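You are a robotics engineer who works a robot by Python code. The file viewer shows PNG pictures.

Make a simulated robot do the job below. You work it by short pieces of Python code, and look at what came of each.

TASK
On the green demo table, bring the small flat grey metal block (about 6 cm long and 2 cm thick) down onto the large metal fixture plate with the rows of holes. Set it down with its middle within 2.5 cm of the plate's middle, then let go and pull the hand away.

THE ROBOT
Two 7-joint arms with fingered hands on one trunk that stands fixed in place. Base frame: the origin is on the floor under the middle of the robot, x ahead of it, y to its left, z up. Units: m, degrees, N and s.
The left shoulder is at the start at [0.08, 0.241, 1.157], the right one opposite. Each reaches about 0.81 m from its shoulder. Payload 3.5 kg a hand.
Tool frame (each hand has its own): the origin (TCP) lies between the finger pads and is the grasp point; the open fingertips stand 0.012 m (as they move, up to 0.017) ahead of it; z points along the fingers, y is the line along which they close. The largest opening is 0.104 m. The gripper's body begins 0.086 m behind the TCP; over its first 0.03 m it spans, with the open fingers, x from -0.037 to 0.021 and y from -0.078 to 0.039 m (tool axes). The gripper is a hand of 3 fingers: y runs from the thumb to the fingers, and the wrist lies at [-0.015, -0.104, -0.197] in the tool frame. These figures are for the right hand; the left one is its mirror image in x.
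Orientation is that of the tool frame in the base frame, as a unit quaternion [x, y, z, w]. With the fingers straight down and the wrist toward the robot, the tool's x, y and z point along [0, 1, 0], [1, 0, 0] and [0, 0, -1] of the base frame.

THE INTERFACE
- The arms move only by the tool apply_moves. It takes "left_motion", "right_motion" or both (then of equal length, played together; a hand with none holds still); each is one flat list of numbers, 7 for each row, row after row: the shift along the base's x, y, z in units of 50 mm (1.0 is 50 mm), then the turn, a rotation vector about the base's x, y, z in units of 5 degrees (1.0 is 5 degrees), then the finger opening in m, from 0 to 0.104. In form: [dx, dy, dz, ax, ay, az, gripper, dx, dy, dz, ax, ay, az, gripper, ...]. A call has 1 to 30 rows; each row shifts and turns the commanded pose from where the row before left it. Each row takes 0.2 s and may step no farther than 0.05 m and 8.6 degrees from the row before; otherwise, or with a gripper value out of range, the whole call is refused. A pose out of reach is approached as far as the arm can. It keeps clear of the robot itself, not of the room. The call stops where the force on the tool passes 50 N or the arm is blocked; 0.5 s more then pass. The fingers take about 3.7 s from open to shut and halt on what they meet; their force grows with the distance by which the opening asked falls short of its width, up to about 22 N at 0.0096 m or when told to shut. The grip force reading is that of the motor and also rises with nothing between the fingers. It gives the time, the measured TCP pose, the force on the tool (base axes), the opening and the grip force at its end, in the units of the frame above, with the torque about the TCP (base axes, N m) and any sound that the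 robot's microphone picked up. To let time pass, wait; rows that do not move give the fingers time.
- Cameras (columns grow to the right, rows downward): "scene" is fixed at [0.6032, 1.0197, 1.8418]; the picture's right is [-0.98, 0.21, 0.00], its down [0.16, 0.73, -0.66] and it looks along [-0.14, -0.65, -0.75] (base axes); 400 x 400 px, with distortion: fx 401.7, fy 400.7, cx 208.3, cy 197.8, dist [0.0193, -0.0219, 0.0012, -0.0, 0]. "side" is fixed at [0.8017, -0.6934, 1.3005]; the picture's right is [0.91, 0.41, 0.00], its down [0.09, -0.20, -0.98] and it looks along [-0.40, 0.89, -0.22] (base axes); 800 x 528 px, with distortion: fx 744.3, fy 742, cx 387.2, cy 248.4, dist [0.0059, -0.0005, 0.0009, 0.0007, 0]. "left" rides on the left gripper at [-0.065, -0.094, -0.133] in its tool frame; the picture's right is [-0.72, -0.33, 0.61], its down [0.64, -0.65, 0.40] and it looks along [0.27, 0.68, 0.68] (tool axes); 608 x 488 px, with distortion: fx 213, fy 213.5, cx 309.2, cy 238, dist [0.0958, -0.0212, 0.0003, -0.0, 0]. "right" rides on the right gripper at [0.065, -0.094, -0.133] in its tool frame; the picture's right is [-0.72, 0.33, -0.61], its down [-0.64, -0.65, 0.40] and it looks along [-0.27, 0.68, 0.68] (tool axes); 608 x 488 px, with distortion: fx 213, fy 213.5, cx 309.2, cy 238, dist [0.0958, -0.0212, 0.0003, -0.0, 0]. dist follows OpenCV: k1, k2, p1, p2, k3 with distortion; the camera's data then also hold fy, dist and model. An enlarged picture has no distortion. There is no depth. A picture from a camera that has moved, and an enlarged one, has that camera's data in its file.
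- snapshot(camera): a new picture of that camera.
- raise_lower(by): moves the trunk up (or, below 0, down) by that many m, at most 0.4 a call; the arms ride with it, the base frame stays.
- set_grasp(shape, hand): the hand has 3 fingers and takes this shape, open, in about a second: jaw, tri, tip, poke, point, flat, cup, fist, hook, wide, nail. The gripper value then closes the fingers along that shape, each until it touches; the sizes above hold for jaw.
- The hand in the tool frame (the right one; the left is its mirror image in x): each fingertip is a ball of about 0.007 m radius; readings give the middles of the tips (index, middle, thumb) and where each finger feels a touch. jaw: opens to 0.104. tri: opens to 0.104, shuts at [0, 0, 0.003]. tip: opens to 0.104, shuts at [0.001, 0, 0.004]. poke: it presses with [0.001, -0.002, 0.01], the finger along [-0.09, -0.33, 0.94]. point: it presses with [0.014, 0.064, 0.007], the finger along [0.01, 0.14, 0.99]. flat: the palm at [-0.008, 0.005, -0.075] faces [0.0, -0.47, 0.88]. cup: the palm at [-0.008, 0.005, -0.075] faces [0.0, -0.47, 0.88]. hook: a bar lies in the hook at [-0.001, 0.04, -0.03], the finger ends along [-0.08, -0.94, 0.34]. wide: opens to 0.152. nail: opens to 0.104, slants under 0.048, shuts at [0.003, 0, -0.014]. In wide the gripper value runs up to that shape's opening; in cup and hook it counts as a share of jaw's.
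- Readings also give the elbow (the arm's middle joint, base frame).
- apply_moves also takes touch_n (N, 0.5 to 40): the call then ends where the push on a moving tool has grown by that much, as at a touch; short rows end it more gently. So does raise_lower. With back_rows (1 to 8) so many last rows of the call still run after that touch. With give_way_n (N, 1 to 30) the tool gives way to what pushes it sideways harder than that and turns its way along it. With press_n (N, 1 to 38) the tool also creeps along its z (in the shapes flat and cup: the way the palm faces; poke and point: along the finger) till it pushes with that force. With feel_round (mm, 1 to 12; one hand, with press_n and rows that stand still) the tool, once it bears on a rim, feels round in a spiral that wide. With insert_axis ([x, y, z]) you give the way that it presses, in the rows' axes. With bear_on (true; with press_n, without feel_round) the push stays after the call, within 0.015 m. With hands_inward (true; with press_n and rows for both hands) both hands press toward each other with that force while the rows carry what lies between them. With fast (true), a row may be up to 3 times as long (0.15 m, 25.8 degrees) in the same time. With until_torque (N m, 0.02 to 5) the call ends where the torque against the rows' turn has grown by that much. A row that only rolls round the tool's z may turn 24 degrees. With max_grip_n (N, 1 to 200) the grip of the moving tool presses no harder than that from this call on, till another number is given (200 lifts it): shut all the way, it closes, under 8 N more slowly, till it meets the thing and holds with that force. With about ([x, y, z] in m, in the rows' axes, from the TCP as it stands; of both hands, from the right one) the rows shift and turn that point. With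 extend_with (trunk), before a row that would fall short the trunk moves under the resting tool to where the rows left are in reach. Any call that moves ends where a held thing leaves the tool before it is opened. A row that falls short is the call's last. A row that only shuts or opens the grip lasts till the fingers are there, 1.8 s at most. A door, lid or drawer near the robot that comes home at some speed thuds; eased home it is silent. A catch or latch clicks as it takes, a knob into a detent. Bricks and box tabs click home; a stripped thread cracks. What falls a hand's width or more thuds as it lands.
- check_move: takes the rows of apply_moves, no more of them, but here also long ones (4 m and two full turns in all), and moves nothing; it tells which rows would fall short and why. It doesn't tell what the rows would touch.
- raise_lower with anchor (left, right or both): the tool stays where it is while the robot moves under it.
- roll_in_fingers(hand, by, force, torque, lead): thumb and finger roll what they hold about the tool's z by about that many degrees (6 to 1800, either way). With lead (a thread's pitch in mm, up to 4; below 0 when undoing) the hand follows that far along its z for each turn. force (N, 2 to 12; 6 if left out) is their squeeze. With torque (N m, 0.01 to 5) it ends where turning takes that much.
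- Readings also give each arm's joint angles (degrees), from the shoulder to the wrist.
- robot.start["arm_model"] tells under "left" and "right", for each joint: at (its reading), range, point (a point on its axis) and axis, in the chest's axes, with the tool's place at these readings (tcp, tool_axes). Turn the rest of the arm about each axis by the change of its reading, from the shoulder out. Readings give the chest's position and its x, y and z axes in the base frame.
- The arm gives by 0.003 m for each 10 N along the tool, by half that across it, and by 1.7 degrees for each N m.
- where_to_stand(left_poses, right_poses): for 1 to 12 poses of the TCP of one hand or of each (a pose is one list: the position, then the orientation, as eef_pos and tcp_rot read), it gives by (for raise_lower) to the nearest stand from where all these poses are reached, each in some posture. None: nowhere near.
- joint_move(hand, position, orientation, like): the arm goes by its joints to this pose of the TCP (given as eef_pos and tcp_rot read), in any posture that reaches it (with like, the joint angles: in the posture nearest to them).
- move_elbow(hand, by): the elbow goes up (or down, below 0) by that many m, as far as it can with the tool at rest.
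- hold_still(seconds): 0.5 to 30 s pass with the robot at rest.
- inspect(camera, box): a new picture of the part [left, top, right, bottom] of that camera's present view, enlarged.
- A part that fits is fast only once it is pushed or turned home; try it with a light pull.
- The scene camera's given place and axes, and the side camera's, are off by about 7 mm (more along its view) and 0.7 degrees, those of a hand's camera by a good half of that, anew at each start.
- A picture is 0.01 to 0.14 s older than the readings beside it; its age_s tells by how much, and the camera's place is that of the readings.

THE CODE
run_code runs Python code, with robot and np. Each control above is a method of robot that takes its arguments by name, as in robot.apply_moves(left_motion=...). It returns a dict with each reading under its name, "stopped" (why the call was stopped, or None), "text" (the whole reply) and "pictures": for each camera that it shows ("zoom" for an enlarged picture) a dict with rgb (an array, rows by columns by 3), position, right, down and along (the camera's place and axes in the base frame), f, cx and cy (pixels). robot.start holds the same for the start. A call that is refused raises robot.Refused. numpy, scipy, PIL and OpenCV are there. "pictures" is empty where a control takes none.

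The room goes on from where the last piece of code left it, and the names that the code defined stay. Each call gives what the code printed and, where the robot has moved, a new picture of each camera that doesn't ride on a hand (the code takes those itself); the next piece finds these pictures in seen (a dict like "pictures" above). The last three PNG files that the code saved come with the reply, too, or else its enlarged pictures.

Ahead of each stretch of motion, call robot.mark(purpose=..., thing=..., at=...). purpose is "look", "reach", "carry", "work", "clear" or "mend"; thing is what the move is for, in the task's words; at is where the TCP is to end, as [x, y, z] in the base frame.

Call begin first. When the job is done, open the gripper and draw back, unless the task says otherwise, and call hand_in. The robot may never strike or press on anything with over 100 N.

Request:
begin()

```text
The code runs in /workdir/runs/start0.
clock: 0.0
left_eef_pos: [0.3762, 0.426, 1.2428]
left_tcp_rot: [0.707, 0.707, -0.001, -0.001]
left_ft_force: [-0.5, -0.5, -0.1]
left_wrist_torque: [0.0, 0.01, 0.04]
left_width: 0.1036
left_grasp_force: 0.1
left_shape: jaw
left_fingertips: [[-0.0062, 0.0578, 0.0023], [0.0111, 0.0596, 0.0042], [-0.0003, -0.0589, 0.002]]
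left_joint angles: [24.8, 105.7, 31.9, 105.9, 106.6, -94.7, 23.7]
left_elbow: [0.0774, 0.5255, 1.2543]
right_eef_pos: [0.4229, -0.3271, 1.1426]
right_tcp_rot: [0.707, 0.707, 0.0, 0.0]
right_ft_force: [0.0, -0.5, 0.0]
right_wrist_torque: [0.01, -0.03, -0.01]
right_width: 0.1036
right_grasp_force: 0.0
right_shape: jaw
right_fingertips: [[0.0064, 0.0579, 0.0032], [-0.0111, 0.0593, 0.0038], [-0.0003, -0.0593, 0.0021]]
right_joint angles: [104.5, 75.3, -53.6, 125.3, -93.4, 98.7, -132.7]
right_elbow: [0.1777, -0.5263, 1.1818]
trunk travel left (down, up): [-0.254, 0.5]
chest position: [0.0604, -0.0004, 1.1596]
chest axes: [[0.9859, 0.0004, -0.1672], [-0.0004, 1.0, 0.0], [0.1672, 0.0001, 0.9859]]
at 0 s; pictures: scene, side
```

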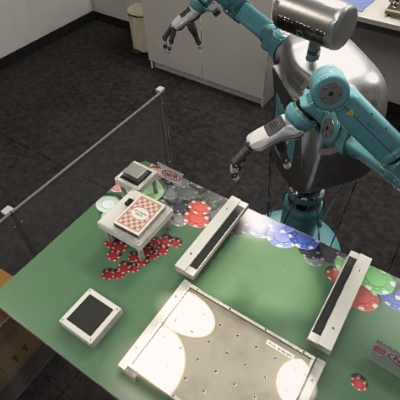

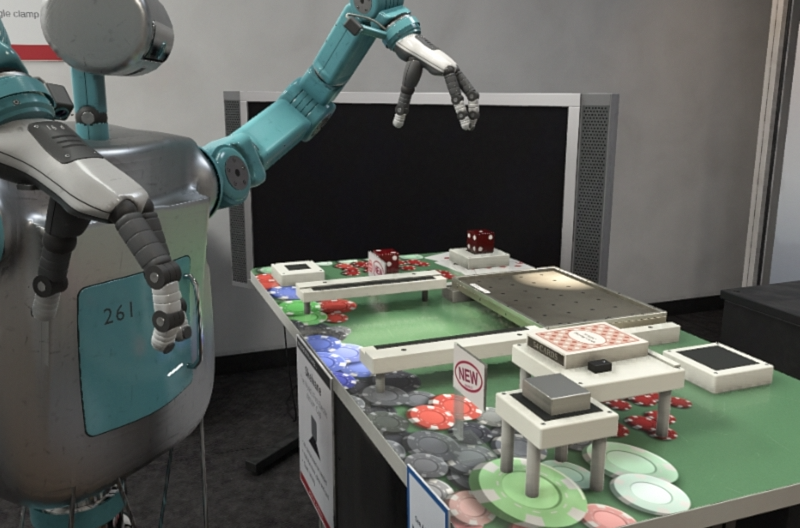

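```python
from PIL import Image
import cv2
S=robot.start
print(S.keys())
for k,v in S['pictures'].items():
    print(k,{a:b for a,b in v.items() if a!='rgb'})
print(S['arm_model'])
z1=robot.inspect(camera='side',box=[480,340,640,480])
z2=robot.inspect(camera='scene',box=[100,145,180,225])
for i,z in enumerate((z1,z2)):
    p=z['pictures']['zoom']; print({a:b for a,b in p.items() if a!='rgb'},p['rgb'].shape)
    Image.fromarray(p['rgb']).save(f'z{i}.png')
```

```text
dict_keys(['stopped', 'text', 'clock', 'left_eef_pos', 'left_tcp_rot', 'left_ft_force', 'left_wrist_torque', 'left_width', 'left_grasp_force', 'left_shape', 'left_fingertips', 'left_joint angles', 'left_elbow', 'right_eef_pos', 'right_tcp_rot', 'right_ft_force', 'right_wrist_torque', 'right_width', 'right_grasp_force', 'right_shape', 'right_fingertips', 'right_joint angles', 'right_elbow', 'trunk travel left (down, up)', 'chest position', 'chest axes', 'pictures', 'arm_model'])
scene {'position': array([0.6032, 1.0197, 1.8418]), 'right': array([-0.9774,  0.2116,  0.    ]), 'down': array([ 0.1585,  0.7322, -0.6623]), 'along': array([-0.1401, -0.6474, -0.7492]), 'f': 401.7, 'cx': 208.3, 'cy': 197.8, 'fy': 400.7, 'dist': array([ 0.0193, -0.0219,  0.0012, -0.    ,  0.    ]), 'model': 'radial', 'age_s': 0.023}
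right {'position': array([ 0.3292, -0.2637,  1.275 ]), 'right': array([ 0.3265, -0.7194,  0.613 ]), 'down': array([-0.652, -0.641, -0.405]), 'along': array([ 0.6843, -0.2674, -0.6784]), 'f': 213.0, 'cx': 309.2, 'cy': 238.0, 'fy': 213.5, 'dist': array([ 0.0958, -0.0212,  0.0003, -0.    ,  0.    ]), 'model': 'radial', 'age_s': 0.026}
left {'position': array([0.2824, 0.3606, 1.375 ]), 'right': array([-0.326 , -0.7182, -0.6147]), 'down': array([-0.6525,  0.6414, -0.4033]), 'along': array([ 0.6841,  0.2696, -0.6778]), 'f': 213.0, 'cx': 309.2, 'cy': 238.0, 'fy': 213.5, 'dist': array([ 0.0958, -0.0212,  0.0003, -0.    ,  0.    ]), 'model': 'radial', 'age_s': 0.037}
side {'position': array([ 0.8017, -0.6934,  1.3005]), 'right': array([0.9108, 0.4129, 0.    ]), 'down': array([ 0.0914, -0.2015, -0.9752]), 'along': array([-0.4027,  0.8882, -0.2213]), 'f': 744.3, 'cx': 387.2, 'cy': 248.4, 'fy': 742.0, 'dist': array([ 0.0059, -0.0005,  0.0009,  0.0007,  0.    ]), 'model': 'radial', 'age_s': 0.029}
{'left': {'at': [24.8, 105.7, 31.91, 105.89, 106.58, -94.7, 23.74], 'range': [[-66.0, 170.0], [-23.0, 147.0], [-147.0, 147.0], [2.0, 144.0], [-164.0, 164.0], [-115.0, 115.0], [-172.0, 172.0]], 'point': [[0.02, 0.1735, 0.0], [0.02, 0.2405, 0.0], [0.0097, 0.3276, 0.0222], [0.0018, 0.5268, 0.0976], [0.0535, 0.5165, 0.1749], [0.1609, 0.4406, 0.3111], [0.2008, 0.4406, 0.2733]], 'axis': [[0.0, -1.0, 0.0], [0.9078, 0.0, 0.4194], [0.1135, -0.9627, -0.2457], [0.8226, 0.2297, -0.5201], [-0.567, 0.4011, -0.7195], [-0.2763, -0.9154, -0.2927], [-0.7269, -0.0002, 0.6867]], 'slides': [False, False, False, False, False, False, False], 'tcp': [0.2968, 0.4255, 0.1341], 'tool_axes': [[-0.0003, 1.0, 0.0], [0.9859, 0.0003, 0.1673], [0.1673, 0.0001, -0.9859]]}, 'right': {'at': [104.51, 75.28, -53.55, 125.28, -93.37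, 98.68, -132.71], 'range': [[-66.0, 170.0], [-23.0, 147.0], [-147.0, 147.0], [2.0, 144.0], [-164.0, 164.0], [-115.0, 115.0], [-172.0, 172.0]], 'point': [[0.02, -0.1735, 0.0], [0.02, -0.2405, 0.0], [0.0423, -0.328, 0.0058], [0.1116, -0.5263, 0.0413], [0.1587, -0.481, 0.1083], [0.2251, -0.3436, 0.2204], [0.2651, -0.3436, 0.1826]], 'axis': [[0.0, -1.0, 0.0], [0.2506, 0.0, -0.9681], [0.246, -0.9672, 0.0637], [-0.7578, -0.151, 0.6348], [0.3512, 0.7255, 0.5918], [-0.5044, 0.6791, -0.5333], [0.7268, 0.0005, -0.6868]], 'slides': [False, False, False, False, False, False, False], 'tcp': [0.3611, -0.3284, 0.0434], 'tool_axes': [[0.0005, 1.0, 0.0012], [0.9859, -0.0007, 0.1671], [0.1671, 0.0011, -0.9859]]}}
{'position': array([ 0.8017, -0.6934,  1.3005]), 'right': array([0.9108, 0.4129, 0.    ]), 'down': array([ 0.0914, -0.2015, -0.9752]), 'along': array([-0.4027,  0.8882, -0.2213]), 'f': 2784.7, 'cx': -245.4, 'cy': -343.0, 'age_s': 0.029} (525, 800, 3)
{'position': array([0.6032, 1.0197, 1.8418]), 'right': array([-0.9774,  0.2116,  0.    ]), 'down': array([ 0.1585,  0.7322, -0.6623]), 'along': array([-0.1401, -0.6474, -0.7492]), 'f': 2004.0, 'cx': 540.4, 'cy': 264.0, 'age_s': 0.023} (400, 400, 3)
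at 0 s; pictures: z0.png, z1.png
```

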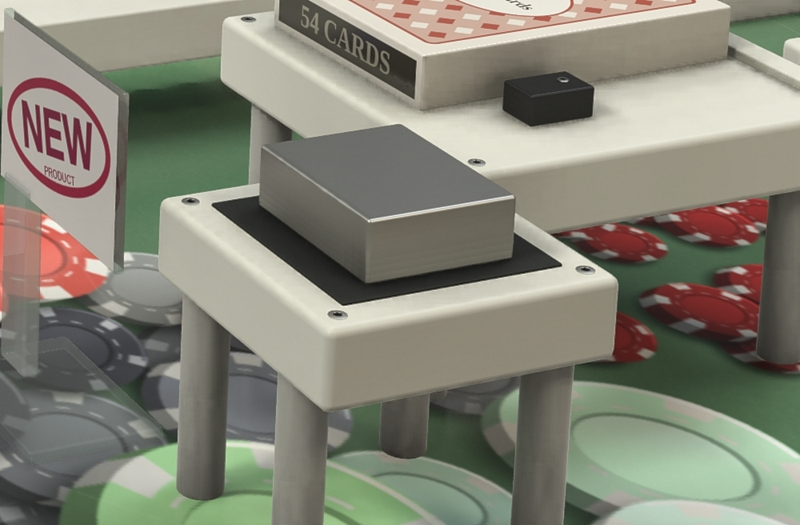

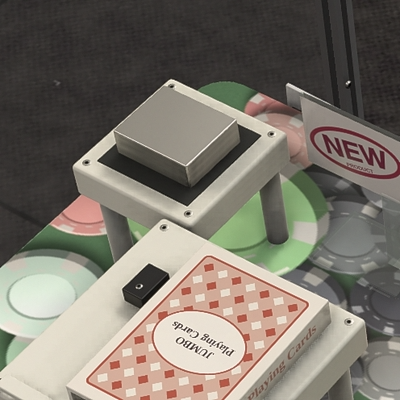

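```python
Zs=z1['pictures']['zoom']; Zc=z2['pictures']['zoom']
z3=robot.inspect(camera='side',box=[430,240,690,360]); P3=z3['pictures']['zoom']
z4=robot.inspect(camera='scene',box=[110,180,330,400]); P4=z4['pictures']['zoom']
Image.fromarray(P3['rgb']).resize((1600,P3['rgb'].shape[0]*2),Image.LANCZOS).save('z0.png')
Image.fromarray(P4['rgb']).resize((1200,1200),Image.LANCZOS).save('z1.png')
print(P3['rgb'].shape,P4['rgb'].shape)
Image.fromarray(np.hstack([S['pictures']['left']['rgb'],S['pictures']['right']['rgb']])).save('z2.png')
```

```text
(525, 800, 3) (400, 400, 3)
at 0 s; pictures: z0.png, z1.png, z2.png
```

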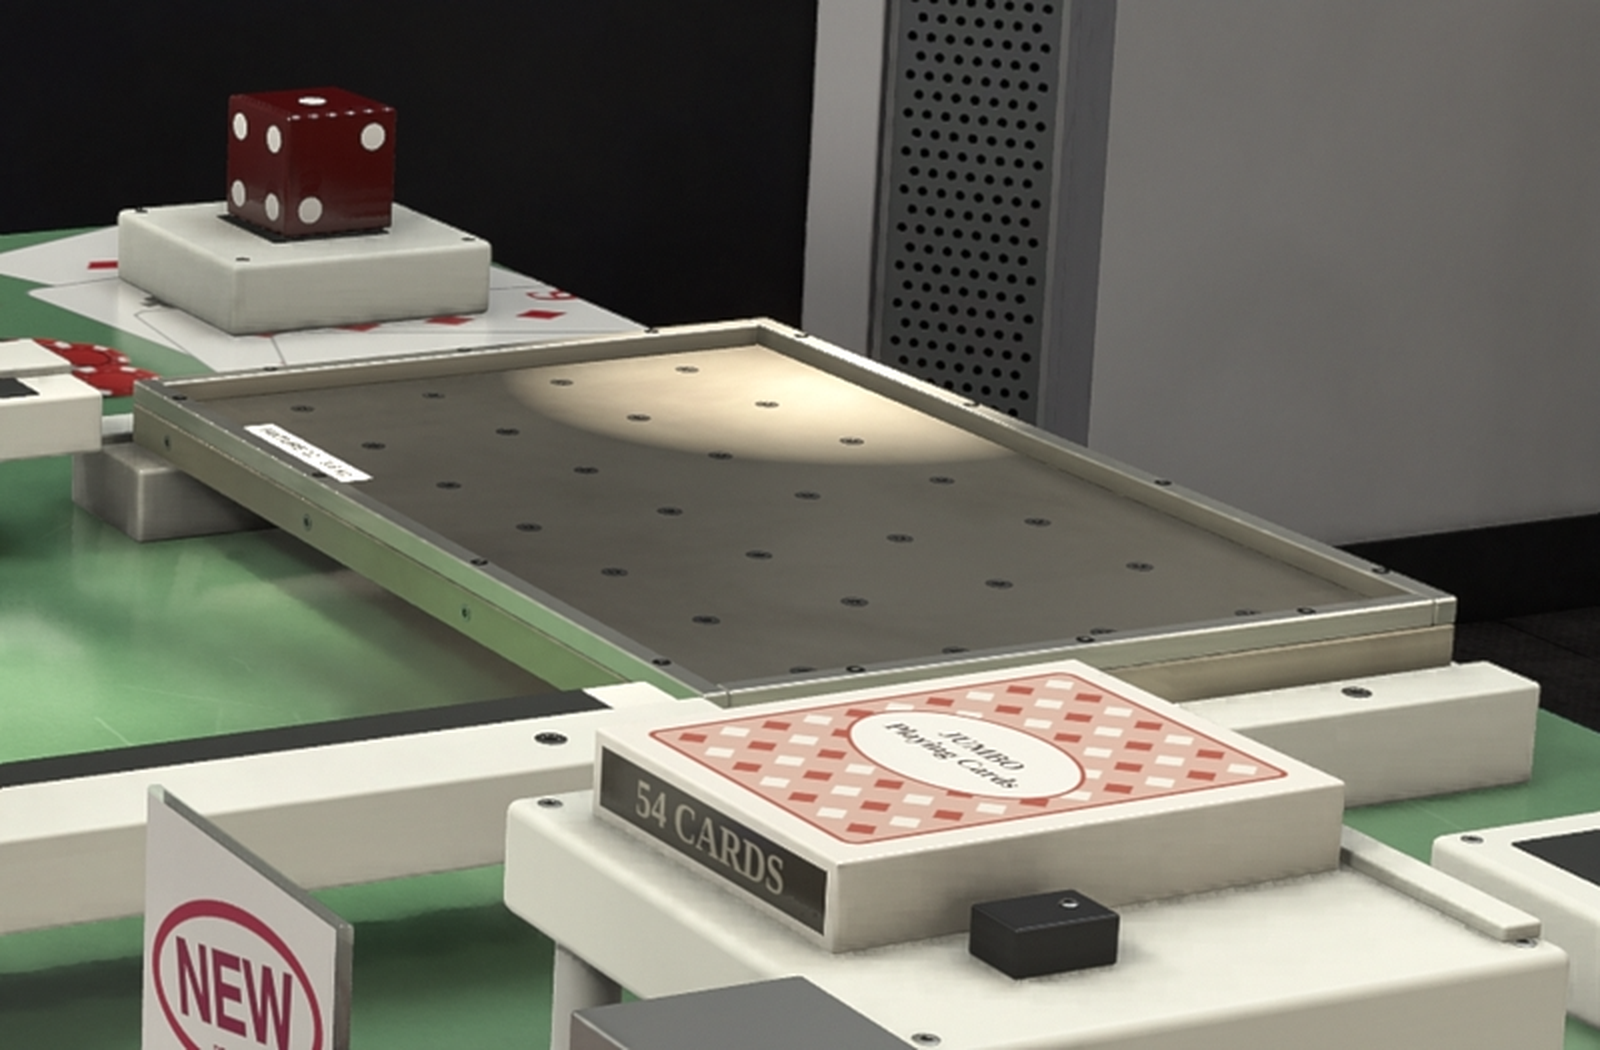

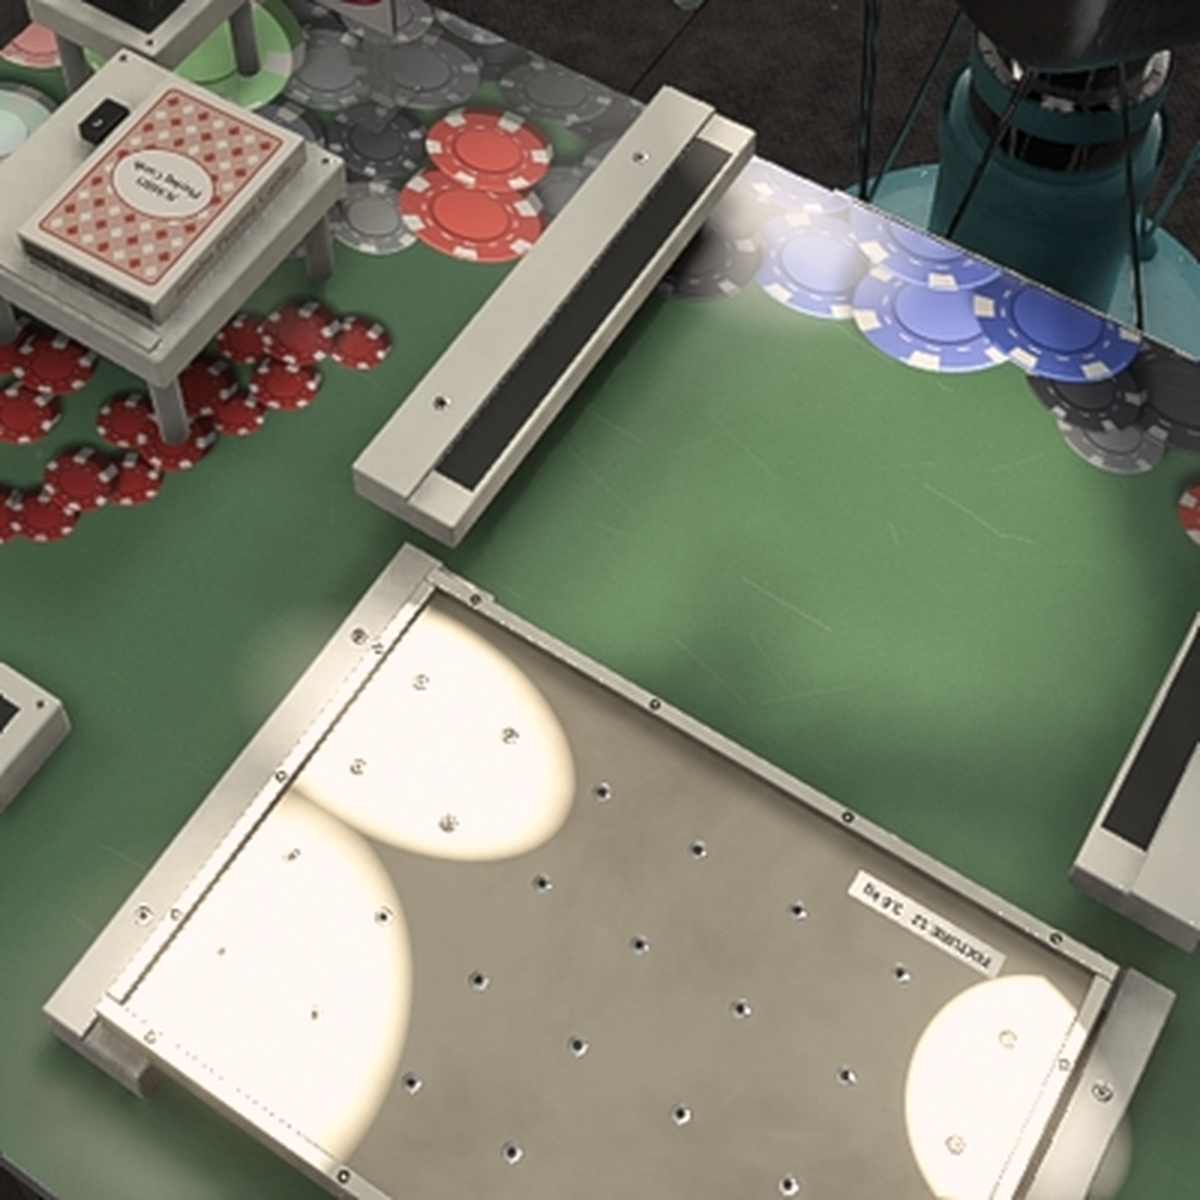

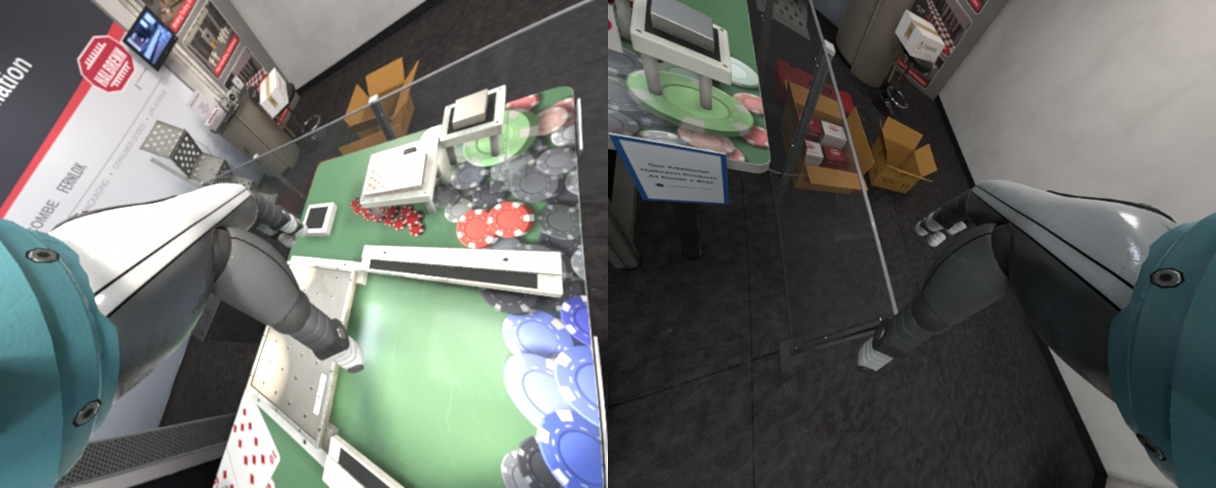

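```python
def ray(P,u,v):
    f=P['f']; fy=P.get('fy',f)
    if 'dist' in P:
        K=np.array([[f,0,P['cx']],[0,fy,P['cy']],[0,0,1.]])
        x,y=cv2.undistortPoints(np.array([[[u,v]]],float),K,np.array(P['dist'],float))[0,0]
    else:
        x,y=(u-P['cx'])/f,(v-P['cy'])/fy
    d=x*np.array(P['right'])+y*np.array(P['down'])+np.array(P['along'])
    return np.array(P['position']),d/np.linalg.norm(d)
def tri(*rays):
    A=np.zeros((3,3));b=np.zeros(3)
    for o,d in rays:
        M=np.eye(3)-np.outer(d,d);A+=M;b+=M@o
    X=np.linalg.solve(A,b)
    return X,[round(float(np.linalg.norm(np.cross(X-o,d))),4) for o,d in rays]
def onz(P,u,v,z):
    o,d=ray(P,u,v);return o+d*(z-o[2])/d[2]
def proj(P,X):
    X=np.atleast_2d(X)-P['position']
    c=np.stack([X@P['right'],X@P['down'],X@P['along']],1)
    f=P['f']; fy=P.get('fy',f)
    K=np.array([[f,0,P['cx']],[0,fy,P['cy']],[0,0,1.]])
    return cv2.projectPoints(c,np.zeros(3),np.zeros(3),K,np.array(P.get('dist',np.zeros(5)),float))[0][:,0]
np.set_printoptions(precision=4,suppress=True)
B=[]
for a,b in [((368,220),(166,84)),((515,196),(114,129)),((400,124),(186,166)),((261,146),(237,120))]:
    X,e=tri(ray(Zs,*a),ray(Zc,*b));B.append(X);print(X,e)
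B=np.array(B);print(B.mean(0),[np.linalg.norm(B[i]-B[(i+1)%4]) for i in range(4)])
print('screws')
for a,b in [((337,314),(171,85)),((585,269),(86,162)),((190,201),(270,134))]:
    print(*tri(ray(Zs,*a),ray(Zc,*b)))
print('plate corners')
for a,b in [((1455,597),(97,1012)),((722,690),(436,566)),((135,381),(1118,968))]:
    print(*tri(ray(P3,a[0]/2,a[1]/2),ray(P4,b[0]/3,b[1]/3)))
print('holes')
for a,b in [((706,620),(510,735)),((613,572),(602,791)),((528,527),(698,849)),((448,485),(798,910)),((373,445),(901,973)),((301,408),(1008,1039)),((854,601),(449,823)),((758,554),(542,883)),((669,511),(640,944)),((585,470),(741,1009)),((998,583),(383,916)),((899,538),(478,980)),((806,495),(577,1045)),((720,455),(681,1113)),((1139,566),(315,1014)),((1037,521),(412,1082)),((941,480),(512,1152))]:
    print(*tri(ray(P3,a[0]/2,a[1]/2),ray(P4,b[0]/3,b[1]/3)))
zl=robot.inspect(camera='left',box=[420,70,540,166])['pictures']['zoom']
zr=robot.inspect(camera='right',box=[10,0,140,104])['pictures']['zoom']
Image.fromarray(zl['rgb']).save('z0.png');Image.fromarray(zr['rgb']).save('z1.png')
Image.fromarray(S['pictures']['scene']['rgb']).resize((1200,1200),Image.LANCZOS).save('z2.png')
```

```text
[0.6463 0.0631 0.9635] [0.0073, 0.0073]
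[0.682  0.0966 0.9637] [0.0077, 0.0077]
[0.6405 0.1387 0.9638] [0.0068, 0.0068]
[0.605  0.1052 0.9633] [0.0064, 0.0064]
[0.6435 0.1009 0.9636] [np.float64(0.04893197167255969), np.float64(0.0591651872663129), np.float64(0.048743829900546105), np.float64(0.0589821220959288)]
screws
[0.6436 0.042  0.9427] [0.0068, 0.0068]
[0.703  0.1    0.9428] [0.0076, 0.0076]
[0.5851 0.1011 0.943 ] [0.0056, 0.0056]
plate corners
[0.7228 0.6653 0.8964] [0.0076, 0.0076]
[0.5472 0.492  0.8994] [0.0095, 0.0095]
[0.2951 0.7408 0.8977] [0.0058, 0.0058]
holes
[0.5264 0.5792 0.8901] [0.0067, 0.0067]
[0.4908 0.6145 0.8901] [0.0064, 0.0064]
[0.4554 0.6498 0.8902] [0.0064, 0.0064]
[0.4199 0.6855 0.8902] [0.0064, 0.0064]
[0.3846 0.7209 0.8904] [0.0063, 0.0063]
[0.3491 0.7564 0.8902] [0.006, 0.006]
[0.5618 0.6142 0.8901] [0.0069, 0.0069]
[0.5265 0.6497 0.8901] [0.0065, 0.0065]
[0.491  0.6849 0.89  ] [0.0066, 0.0066]
[0.4556 0.7205 0.8899] [0.0064, 0.0064]
[0.5976 0.6489 0.89  ] [0.0068, 0.0068]
[0.5622 0.6846 0.8897] [0.0065, 0.0065]
[0.5267 0.7199 0.8899] [0.0064, 0.0064]
[0.4913 0.7554 0.8899] [0.0066, 0.0066]
[0.633  0.6836 0.8897] [0.0072, 0.0072]
[0.5976 0.7196 0.8898] [0.007, 0.007]
[0.5623 0.755  0.8896] [0.0067, 0.0067]
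at 0 s; pictures: z0.png, z1.png, z2.png
```

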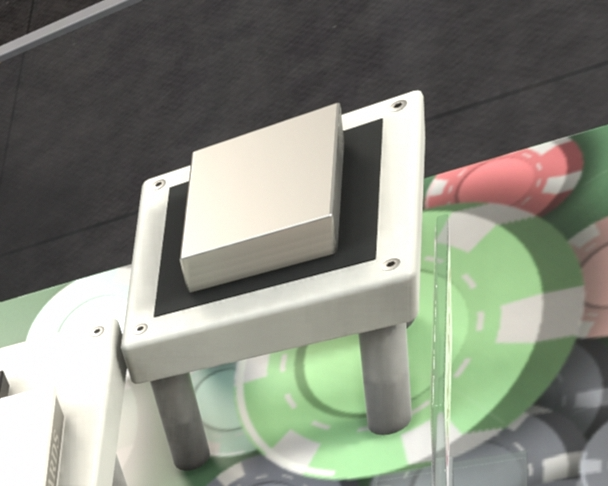

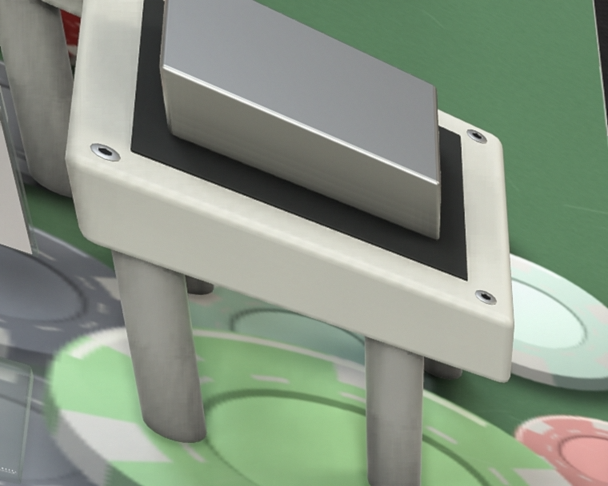

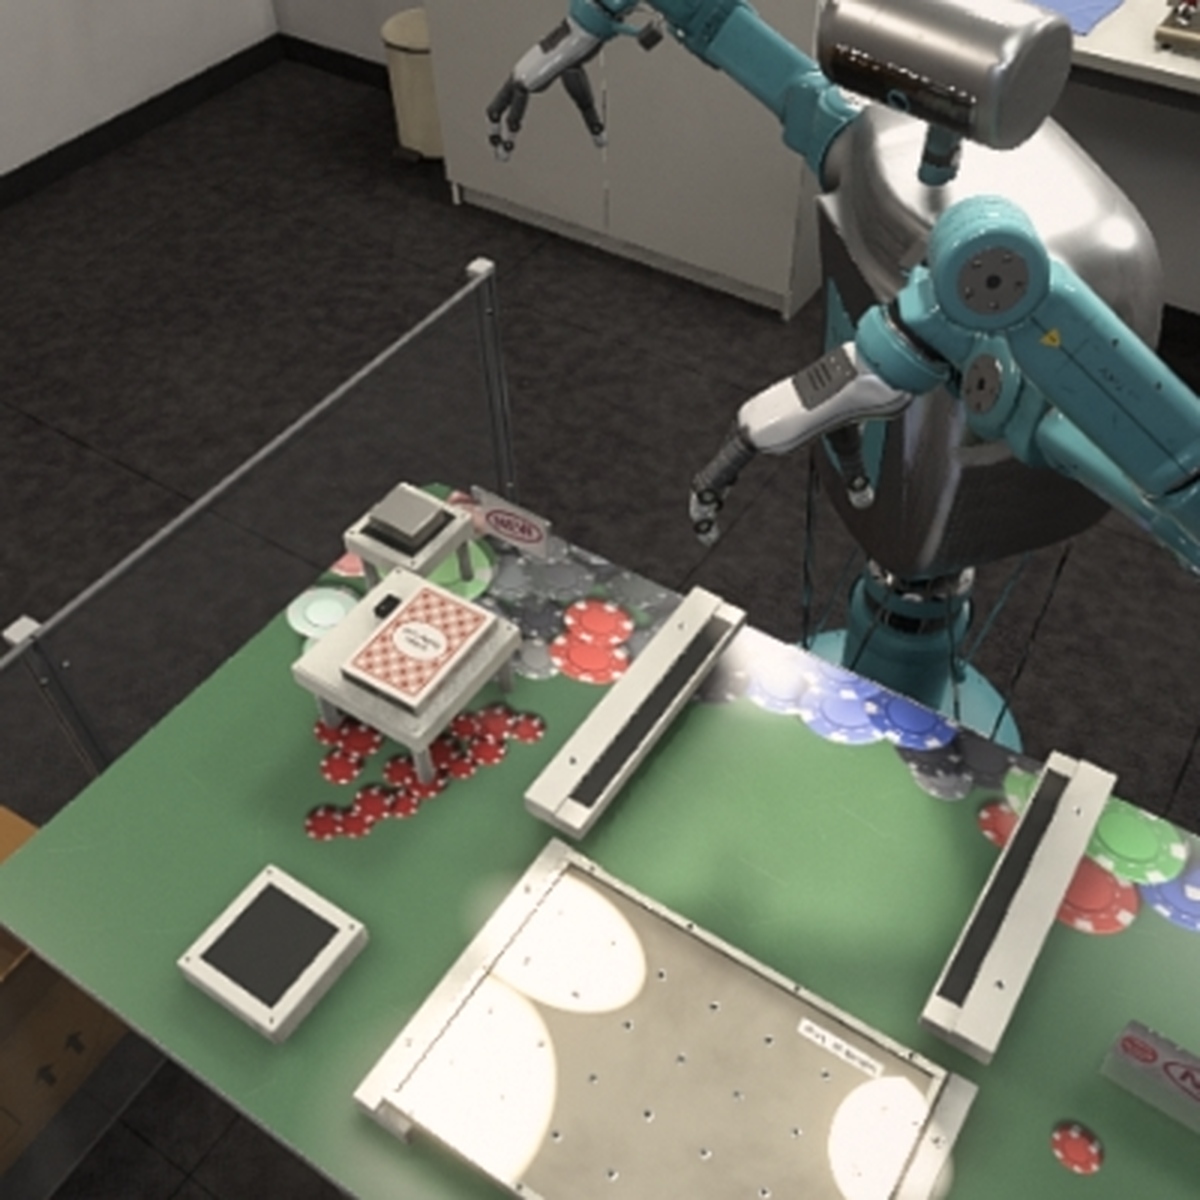

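```python
def zoom(c,box): return robot.inspect(camera=c,box=box)['pictures']['zoom']
A1=zoom('side',[370,60,503,148]); A2=zoom('side',[10,260,210,392])
A3=zoom('scene',[222,125,302,205]); A4=zoom('scene',[148,0,218,70])
Image.fromarray(np.vstack([A1['rgb'],A2['rgb']])).save('z0.png')
Image.fromarray(np.hstack([A3['rgb'],A4['rgb']])).resize((1600,800),Image.LANCZOS).save('z1.png')
A5=zoom('left',[200,260,420,460]); Image.fromarray(A5['rgb']).resize((1216,A5['rgb'].shape[0]*2),Image.LANCZOS).save('z2.png')
from scipy.spatial.transform import Rotation as R
def tips(r,h):
    return np.array(r[h+'_eef_pos'])+R.from_quat(r[h+'_tcp_rot']).apply(r[h+'_fingertips'])
TL=tips(S,'left');TR=tips(S,'right')
print(proj(A1,TL),proj(A2,TR)+[0,525],proj(A3,TL)*2,proj(A4,TR)*2+[800,0],sep='\n')
```

```text
[[586.8431 357.165 ]
 [613.9645 361.5145]
 [183.9277 344.4902]]
[[674.7565 792.8419]
 [610.801  829.3169]
 [136.104  711.6076]]
[[ 43.0059 413.1952]
 [ 54.0677 476.3061]
 [568.8762 350.6637]]
[[ 954.5329  519.8244]
 [ 942.4998  494.6373]
 [1325.2717  466.3753]]
at 0 s; pictures: z0.png, z1.png, z2.png
```

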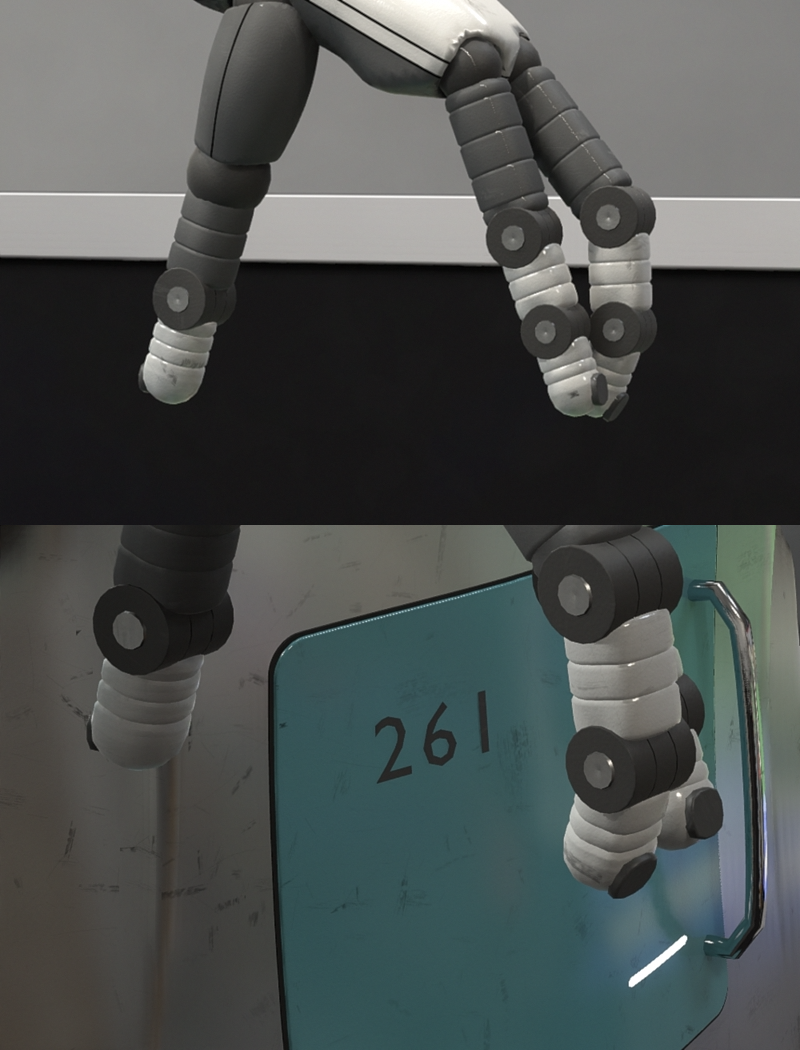

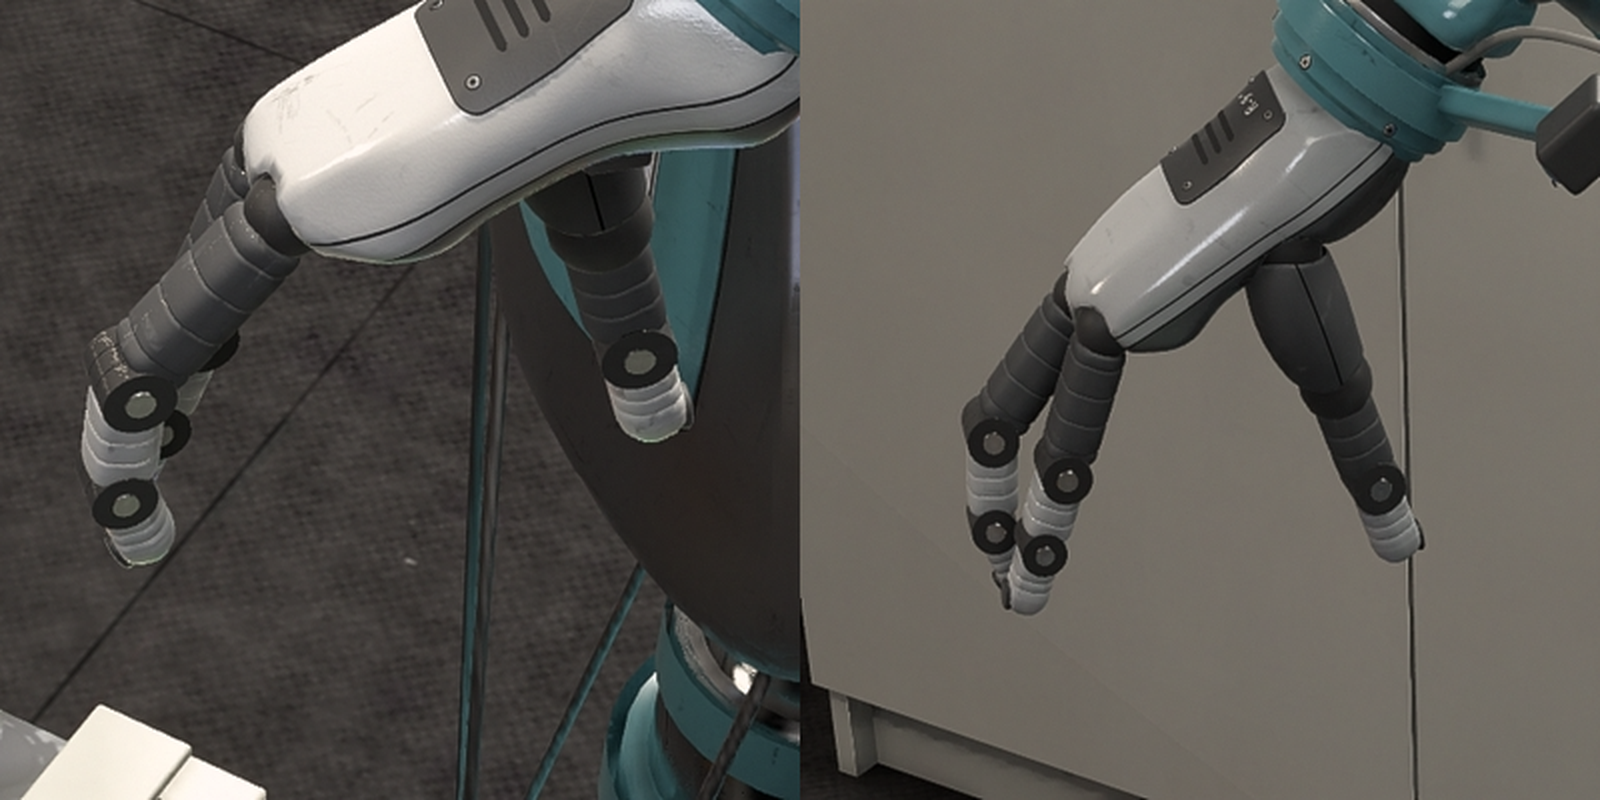

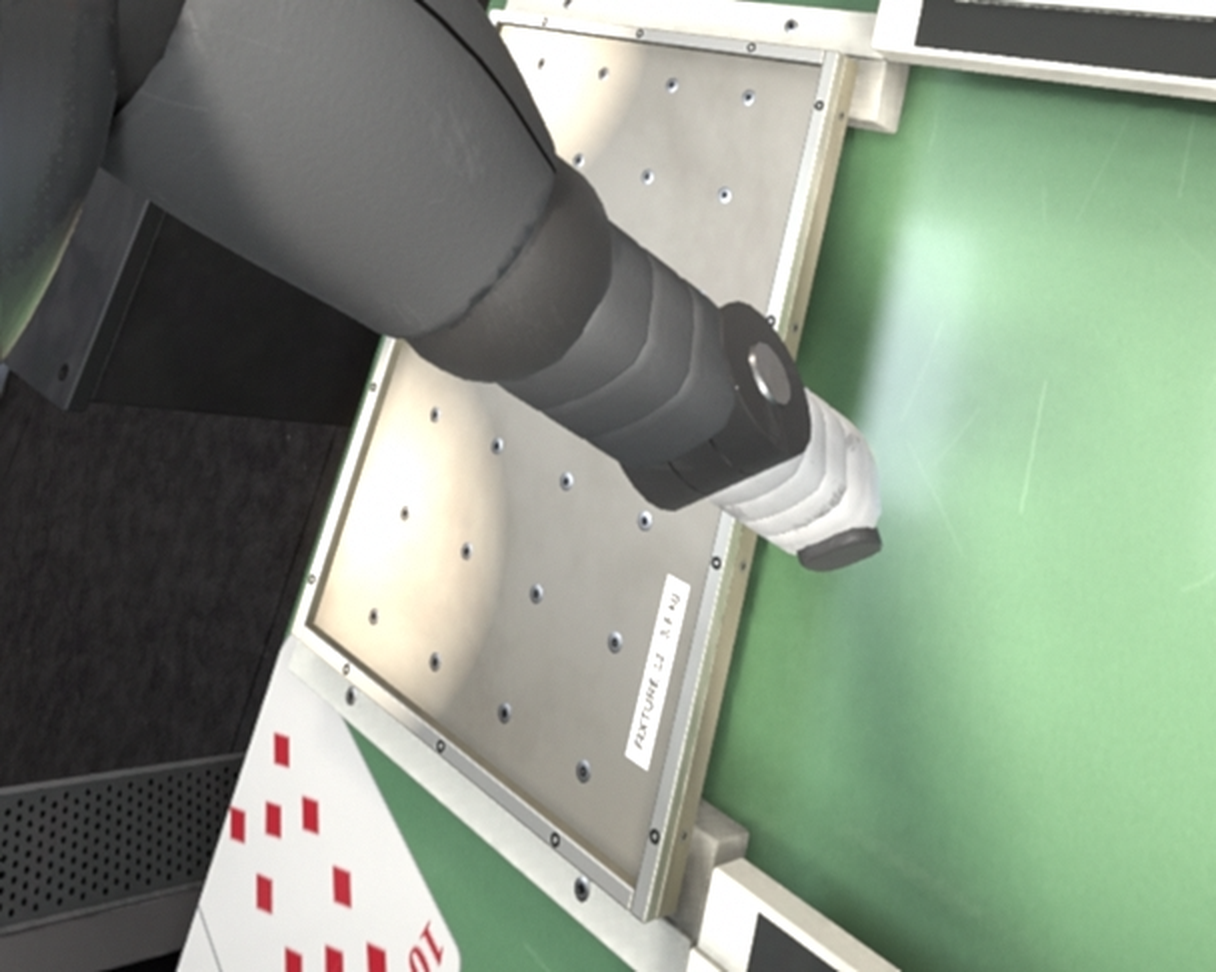

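```python
from scipy.optimize import least_squares
obs=[]
def add(cam,P,d,s=1,sig=1.0):
    for k,(u,v) in d.items(): obs.append((cam,P,k,(u+.5)/s-.5,(v+.5)/s-.5,sig))
def H(rows):
    return {f'h{i}{j}':p for j,row in enumerate(rows) for i,p in enumerate(row) if p}
N=None
add('scene',P4,H([[(421,682),(510,735),(602,791),(698,849),(798,910),(901,973),(1008,1039)],[(358,767),(449,823),(542,883),(640,944),(741,1009),(847,1075),(956,1144)],[(292,855),(383,916),(478,980),(577,1045),(681,1113),(788,1184)],[(221,951),(315,1014),(412,1082),(512,1152)]]),3,0.7)
add('side',P3,H([[N,(706,620),(613,572),(528,527),(448,485),(373,445),(301,408)],[N,(854,601),(758,554),(669,511),(585,470),(507,431),(433,395)],[N,(998,583),(899,538),(806,495),(720,455),(638,417),(561,382)],[N,(1139,566),(1037,521),(941,480),(851,441),(766,404),(686,369)]]),2)
add('left',A5,H([[(748,97),(724,194),N,N,(645,520),(615,641),(583,771)],[(672,85),(647,177),N,N,(566,481),(536,593),(504,713)],[(603,73),(579,160),N,N,(497,445),(466,551),(434,661)],[(541,63),N,N,N,(434,414),(404,513),(373,616)]]),2)
add('side',P3,dict(p0=(722,690),p1=(1455,597),p2=(765,318),p3=(135,381)),2,3)
add('scene',P4,dict(p0=(440,566),p1=(97,1012),p3=(1118,968)),3,2)
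add('left',A5,dict(p0=(843,52),p2=(291,630),p3=(647,920)),2,2)
add('side',Zs,dict(c0=(368,220),c1=(515,196),c2=(400,124),c3=(261,146),b0=(366,283),b3=(259,204),s0=(337,314),s1=(585,269),s2=(190,201),t=(477,162),n0=(127,95),n1=(10,9)),1,1.5)
add('scene',Zc,dict(c0=(166,84),c1=(114,129),c2=(186,166),c3=(237,120),s0=(171,85),s1=(86,162),s2=(270,134),s3=(188,213),t=(163,228),n0=(287,84)),1,1.5)
add('left',zl,dict(c0=(340,103),c1=(193,151),c2=(181,259),c3=(331,213),s0=(399,105),s1=(159,184),s2=(392,263),s3=(141,328),b3=(335,251),t=(98,330)),1,1.5)
add('right',zr,dict(c0=(439,182),c1=(434,86),c3=(162,66),s0=(485,297),s1=(476,135),s2=(104,152),b0=(439,238),b3=(173,134)),1,1.5)
add('scene',S['pictures']['scene'],dict(n1=(550,521),g0=(481,265),g1=(22,627)),3,1.5)
add('right',S['pictures']['right'],dict(g1=(222,47)),1,3)
add('left',S['pictures']['left'],dict(g1=(374,99)),1,3)
add('side',A1,dict(L2=(172,376),L0=(575,390)),1,4)
add('side',A2,dict(R2=(143,197),R1=(610,320),R0=(680,285)),1,7)
add('scene',A3,dict(L2=(650,407),L1=(142,534)),2,3)
add('scene',A4,dict(R2=(593,538),R0=(227,594)),2,2)
known={f'L{i}':TL[i] for i in range(3)};known.update({f'R{i}':TR[i] for i in range(3)})
cams=['scene','side','left','right']
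def fix(P,c):
    M=np.stack([P['right'],P['down'],P['along']],1)
    M2=M@R.from_rotvec(c[3:]).as_matrix()
    Q=dict(P);Q['position']=P['position']+M@c[:3];Q['right'],Q['down'],Q['along']=M2.T
    return Q
def BA():
    names=sorted({o[2] for o in obs if o[2] not in known and sum(q[2]==o[2] for q in obs)>1})
    X0=[tri(*[ray(o[1],o[3],o[4]) for o in obs if o[2]==n])[0] for n in names]
    def res(x):
        C=x[:24].reshape(4,6);pts=dict(zip(names,x[24:].reshape(-1,3)));pts.update(known)
        r=[];cache={}
        for cam,P,k,u,v,s in obs:
            if k not in pts: continue
            if id(P) not in cache: cache[id(P)]=fix(P,C[cams.index(cam)])
            r+=list((proj(cache[id(P)],pts[k])[0]-[u,v])/s)
        for i in range(4):
            k=1 if i<2 else .55
            r+=list(C[i]/(k*np.array([.005,.005,.008,.008,.008,.008])))
        return np.array(r)
    o=least_squares(res,np.r_[np.zeros(24),np.ravel(X0)],x_scale=0.01,loss='soft_l1',f_scale=2,max_nfev=25)
    print('rms',np.sqrt(np.mean(o.fun**2)),'max',np.abs(o.fun).max())
    return dict(zip(cams,o.x[:24].reshape(4,6))),dict(zip(names,o.x[24:].reshape(-1,3)))
C,W=BA()
for k in C: print(k,C[k][:3],np.degrees(C[k][3:]))
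for k in W:
    if k[0]!='h': print(k,W[k])
B=np.array([W[f'c{i}'] for i in range(4)]);print('block',B.mean(0))
print('plate',np.mean([W[f'p{i}'] for i in range(4)],0),np.mean([W[k] for k in W if k[0]=='h'],0))
print('g0',onz(fix(S['pictures']['scene'],C['scene']),481/3,265/3,W['g1'][2]))
```

```text
rms 0.4805391808275487 max 3.8882115189504702
scene [-0.0141 -0.0029 -0.0081] [ 0.5694 -0.3058  0.1053]
side [ 0.0013  0.0004 -0.0058] [0.3711 0.0361 0.0813]
left [-0.0008  0.0025 -0.0042] [-0.136   0.0889  0.1369]
right [0.0018 0.0008 0.001 ] [-0.0453  0.1659  0.1575]
b0 [0.6602 0.0448 0.9566]
b3 [0.6187 0.0865 0.9564]
c0 [0.6597 0.0451 0.9754]
c1 [0.6946 0.0796 0.9752]
c2 [0.653  0.1216 0.9751]
c3 [0.6185 0.0865 0.9753]
g1 [1.0635 0.092  0.8989]
n0 [0.5796 0.0758 0.9891]
n1 [0.5179 0.1439 0.9856]
p0 [0.5587 0.4773 0.9094]
p1 [0.7339 0.6547 0.9082]
p2 [0.4837 0.9036 0.9099]
p3 [0.3075 0.7274 0.9088]
s0 [0.6563 0.0246 0.9549]
s1 [0.7151 0.0834 0.9547]
s2 [0.5978 0.0832 0.9551]
s3 [0.6565 0.1417 0.955 ]
t [0.6725 0.1501 0.9549]
block [0.6565 0.0832 0.9752]
plate [0.521  0.6908 0.9091] [0.5207 0.6907 0.9018]
g0 [ 0.5102 -0.4748  0.8989]
at 0 s; pictures: none, as the robot has not moved
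```

```python
R0=R.from_matrix(np.array([[0,1,0],[1,0,0],[0,0,-1.]]).T)
def ori(yaw): return R.from_euler('z',yaw,degrees=True)*R0
def rows_from(p,q,poses):
    out=[]
    for P_,Q_,g in poses:
        out+=list((np.array(P_)-p)/.05)+list(np.degrees((Q_*q.inv()).as_rotvec())/5)+[g]
        p,q=np.array(P_),Q_
    return [float(x) for x in out]
p0=np.array(S['left_eef_pos']);q0=R.from_quat(S['left_tcp_rot'])
bc=B.mean(0);pc=np.mean([W[k] for k in W if k[0]=='h'],0)
e=(B[1]-B[0])+(B[2]-B[3]);e2=(B[2]-B[1])+(B[3]-B[0]);print(np.degrees(np.arctan2(e[1],e[0])),np.degrees(np.arctan2(e2[1],e2[0])),np.linalg.norm(e)/2,np.linalg.norm(e2)/2)
for y1,y2 in [(45,45),(-45,20)]:
    poses=[([*bc[:2],1.03],ori(y1),.078),([*bc[:2],.97],ori(y1),.078),([*bc[:2],1.06],ori(y1),.078),([*pc[:2],1.02],ori(y2),.078),([*pc[:2],.912],ori(y2),.078),([pc[0]-.05,pc[1]-.07,1.08],ori(y2),.078)]
    print(y1,robot.check_move(left_motion=rows_from(p0,q0,poses))['text'])
```

```text
45.079709866292944 134.81366933818902 0.04914547144097356 0.05877791718982607
45 left hand would fall short: row 1, 2, 3, 4 (row 1: joint 2 at its end (1 is at the shoulder); short by 0.149 m and 13.0 degrees; another posture of the arm reaches the last pose; with extend_with the robot looks for a place from which the rows are in reach)
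left fingertips at the last pose, as now bent (base frame): [[0.515, 0.657, 1.077], [0.504, 0.67, 1.076], [0.428, 0.578, 1.078]]
-45 left hand would fall short: row 1, 2, 3, 4 (row 1: joint 1, 2 at its end (1 is at the shoulder); short by 0.058 m and 6.0 degrees; another posture of the arm reaches the last pose; with extend_with the robot looks for a place from which the rows are in reach)
left fingertips at the last pose, as now bent (base frame): [[0.526, 0.634, 1.077], [0.521, 0.651, 1.076], [0.414, 0.6, 1.078]]
at 0 s; pictures: scene, side
```

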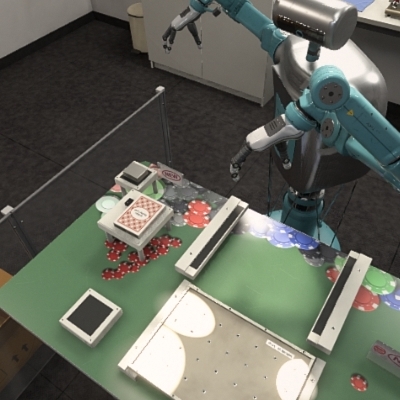

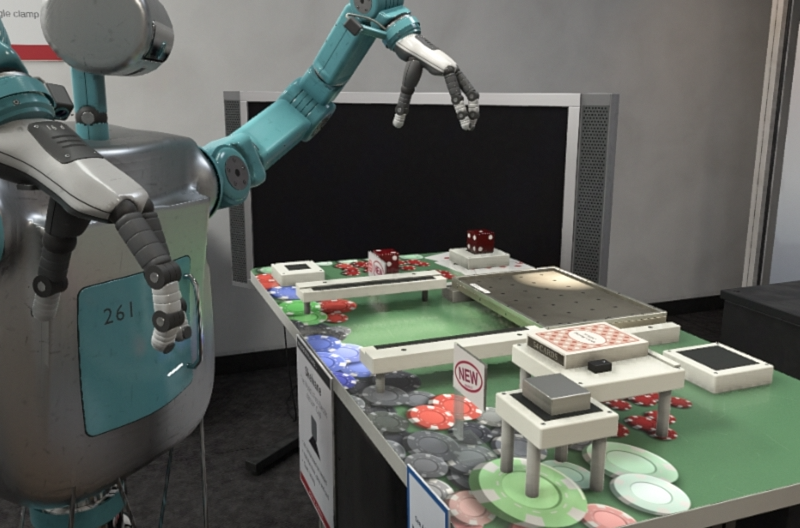

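```python
AM=S['arm_model']['left'];lo,hi=np.array(AM['range']).T
def fk(q,r=S,full=False):
    Rr=np.eye(3);t=np.zeros(3);pts=[]
    for i in range(7):
        a=np.array(AM['axis'][i]);a/=np.linalg.norm(a);p=np.array(AM['point'][i])
        pts.append(Rr@p+t)
        Ri=R.from_rotvec(a*np.radians(q[i]-AM['at'][i])).as_matrix()
        t=Rr@(p-Ri@p)+t;Rr=Rr@Ri
    Cm=np.array(r['chest axes']).T;c=np.array(r['chest position'])
    P_=c+Cm@(Rr@np.array(AM['tcp'])+t);Q_=R.from_matrix(Cm@Rr@np.array(AM['tool_axes']).T)
    if full: return P_,Q_,c+np.array(pts)@Cm.T
    return P_,Q_
qs=np.array(S['left_joint angles']);print(fk(qs)[0],fk(qs)[1].as_quat())
def ik(P_,Q_,q0_,w=1e-4):
    def f(q):
        a,b=fk(q);return np.r_[a-P_,0.2*(b*Q_.inv()).as_rotvec(),w*np.radians(q-q0_)*10]
    o=least_squares(f,np.clip(q0_,lo+1.1,hi-1.1),bounds=(lo+1,hi-1),x_scale=50)
    return o.x,np.linalg.norm(o.fun[:6])
rng=np.random.default_rng(0)
for name,P_,y in [('b45',[*bc[:2],.97],45),('b-45',[*bc[:2],.97],-45),('p45',[*pc[:2],.915],45),('p20',[*pc[:2],.915],20),('p0',[*pc[:2],.915],0)]:
    print(name)
    for s in [[90,10,0,50,90,-50,30],[90,10,-50,50,90,-50,30],[80,10,-80,50,140,-50,30],[90,10,-50,50,-90,50,-130],[90,10,50,50,90,-50,30]]:
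        q,e=ik(np.array(P_),ori(y),np.array(s,float));print('  ',q.round(0),round(e,4),fk(q,full=True)[2][3])
for y1,y2 in [(45,45),(-45,20),(-45,45)]:
    print(y1,y2,robot.where_to_stand(left_poses=[[*bc[:2],1.04,*ori(y1).as_quat()],[*bc[:2],.97,*ori(y1).as_quat()],[*pc[:2],.97,*ori(y2).as_quat()],[*pc[:2],.912,*ori(y2).as_quat()]])['text'])
```

```text
[0.3752 0.4252 1.2421] [ 0.7072  0.7071  0.     -0.0002]
b45
   [  87.   -1.  -62.   56.   25. -105.   84.] 0.0 [0.3773 0.2113 1.1051]
   [ 98.   3. -84.  56.  49. -98.  94.] 0.0 [0.3826 0.2255 1.1509]
   [ 118.   -3. -126.   56.   89.  -77.  102.] 0.0 [0.3706 0.2027 1.2335]
   [ 100.    3.  -88.   56. -128.   97.  -85.] 0.0 [0.3827 0.2261 1.158 ]
   [  79.   -7.  -42.   56.    2. -108.   73.] 0.0 [0.366  0.1844 1.073 ]
b-45
   [ 80.  16. -48.  66.  62. -76.  -9.] 0.0 [0.3656 0.3028 1.0767]
   [ 90.  22. -69.  66.  77. -65.  -4.] 0.0 [0.368  0.3263 1.1184]
   [105.  23. -98.  66.  99. -50.  -4.] 0.0 [0.3676 0.3326 1.1797]
   [ 106.   25. -100.   74.  -90.   47. -171.] 0.0181 [0.3633 0.3441 1.1842]
   [ 74.   8. -30.  66.  46. -85. -15.] 0.0 [0.3614 0.2683 1.0473]
p45
   [ 51.  67. -22.  61.  48. -66.  29.] 0.0 [0.1824 0.5145 1.0786]
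   [ 74.  76. -63.  61.  63. -57.  36.] 0.0 [0.1758 0.5258 1.1238]
   [ 91.  77. -88.  61.  69. -52.  38.] 0.0 [0.1769 0.5269 1.1429]
   [  75.   76.  -65.   61. -117.   56. -144.] 0.0 [0.1757 0.526  1.1252]
   [ 47.  53.   7.  61.  27. -76.  16.] 0.0 [0.2102 0.4836 1.0314]
p20
   [ 53.  67. -19.  51.  66. -63. -10.] 0.0 [0.1866 0.5139 1.0821]
   [ 71.  75. -58.  51.  85. -52.  -7.] 0.0 [0.178  0.5247 1.1207]
   [ 90.  76. -87.  51.  96. -47.  -7.] 0.0 [0.1786 0.5263 1.1413]
   [ 109.   79. -113.   62.  -90.   41. -171.] 0.0187 [0.1627 0.5316 1.1585]
   [ 50.  56.   7.  51.  45. -72. -17.] 0.0 [0.2097 0.4924 1.0497]
p0
   [ 70.  61. -19.  29.  71. -70. -47.] 0.0 [0.2285 0.4986 1.1018]
   [ 76.  65. -48.  29.  93. -64. -46.] 0.0 [0.2211 0.5053 1.1164]
   [ 90.  68. -84.  29. 118. -58. -48.] 0.0 [0.2192 0.5084 1.135 ]
   [ 136.   81. -146.   73.  -95.   31. -171.] 0.0666 [0.1464 0.5352 1.1753]
   [ 68.  55.   4.  29.  50. -75. -50.] 0.0 [0.2397 0.4896 1.0924]
45 45 by: -0.1
-45 20 by: -0.1
-45 45 by: -0.1
at 0 s; pictures: scene, side
```

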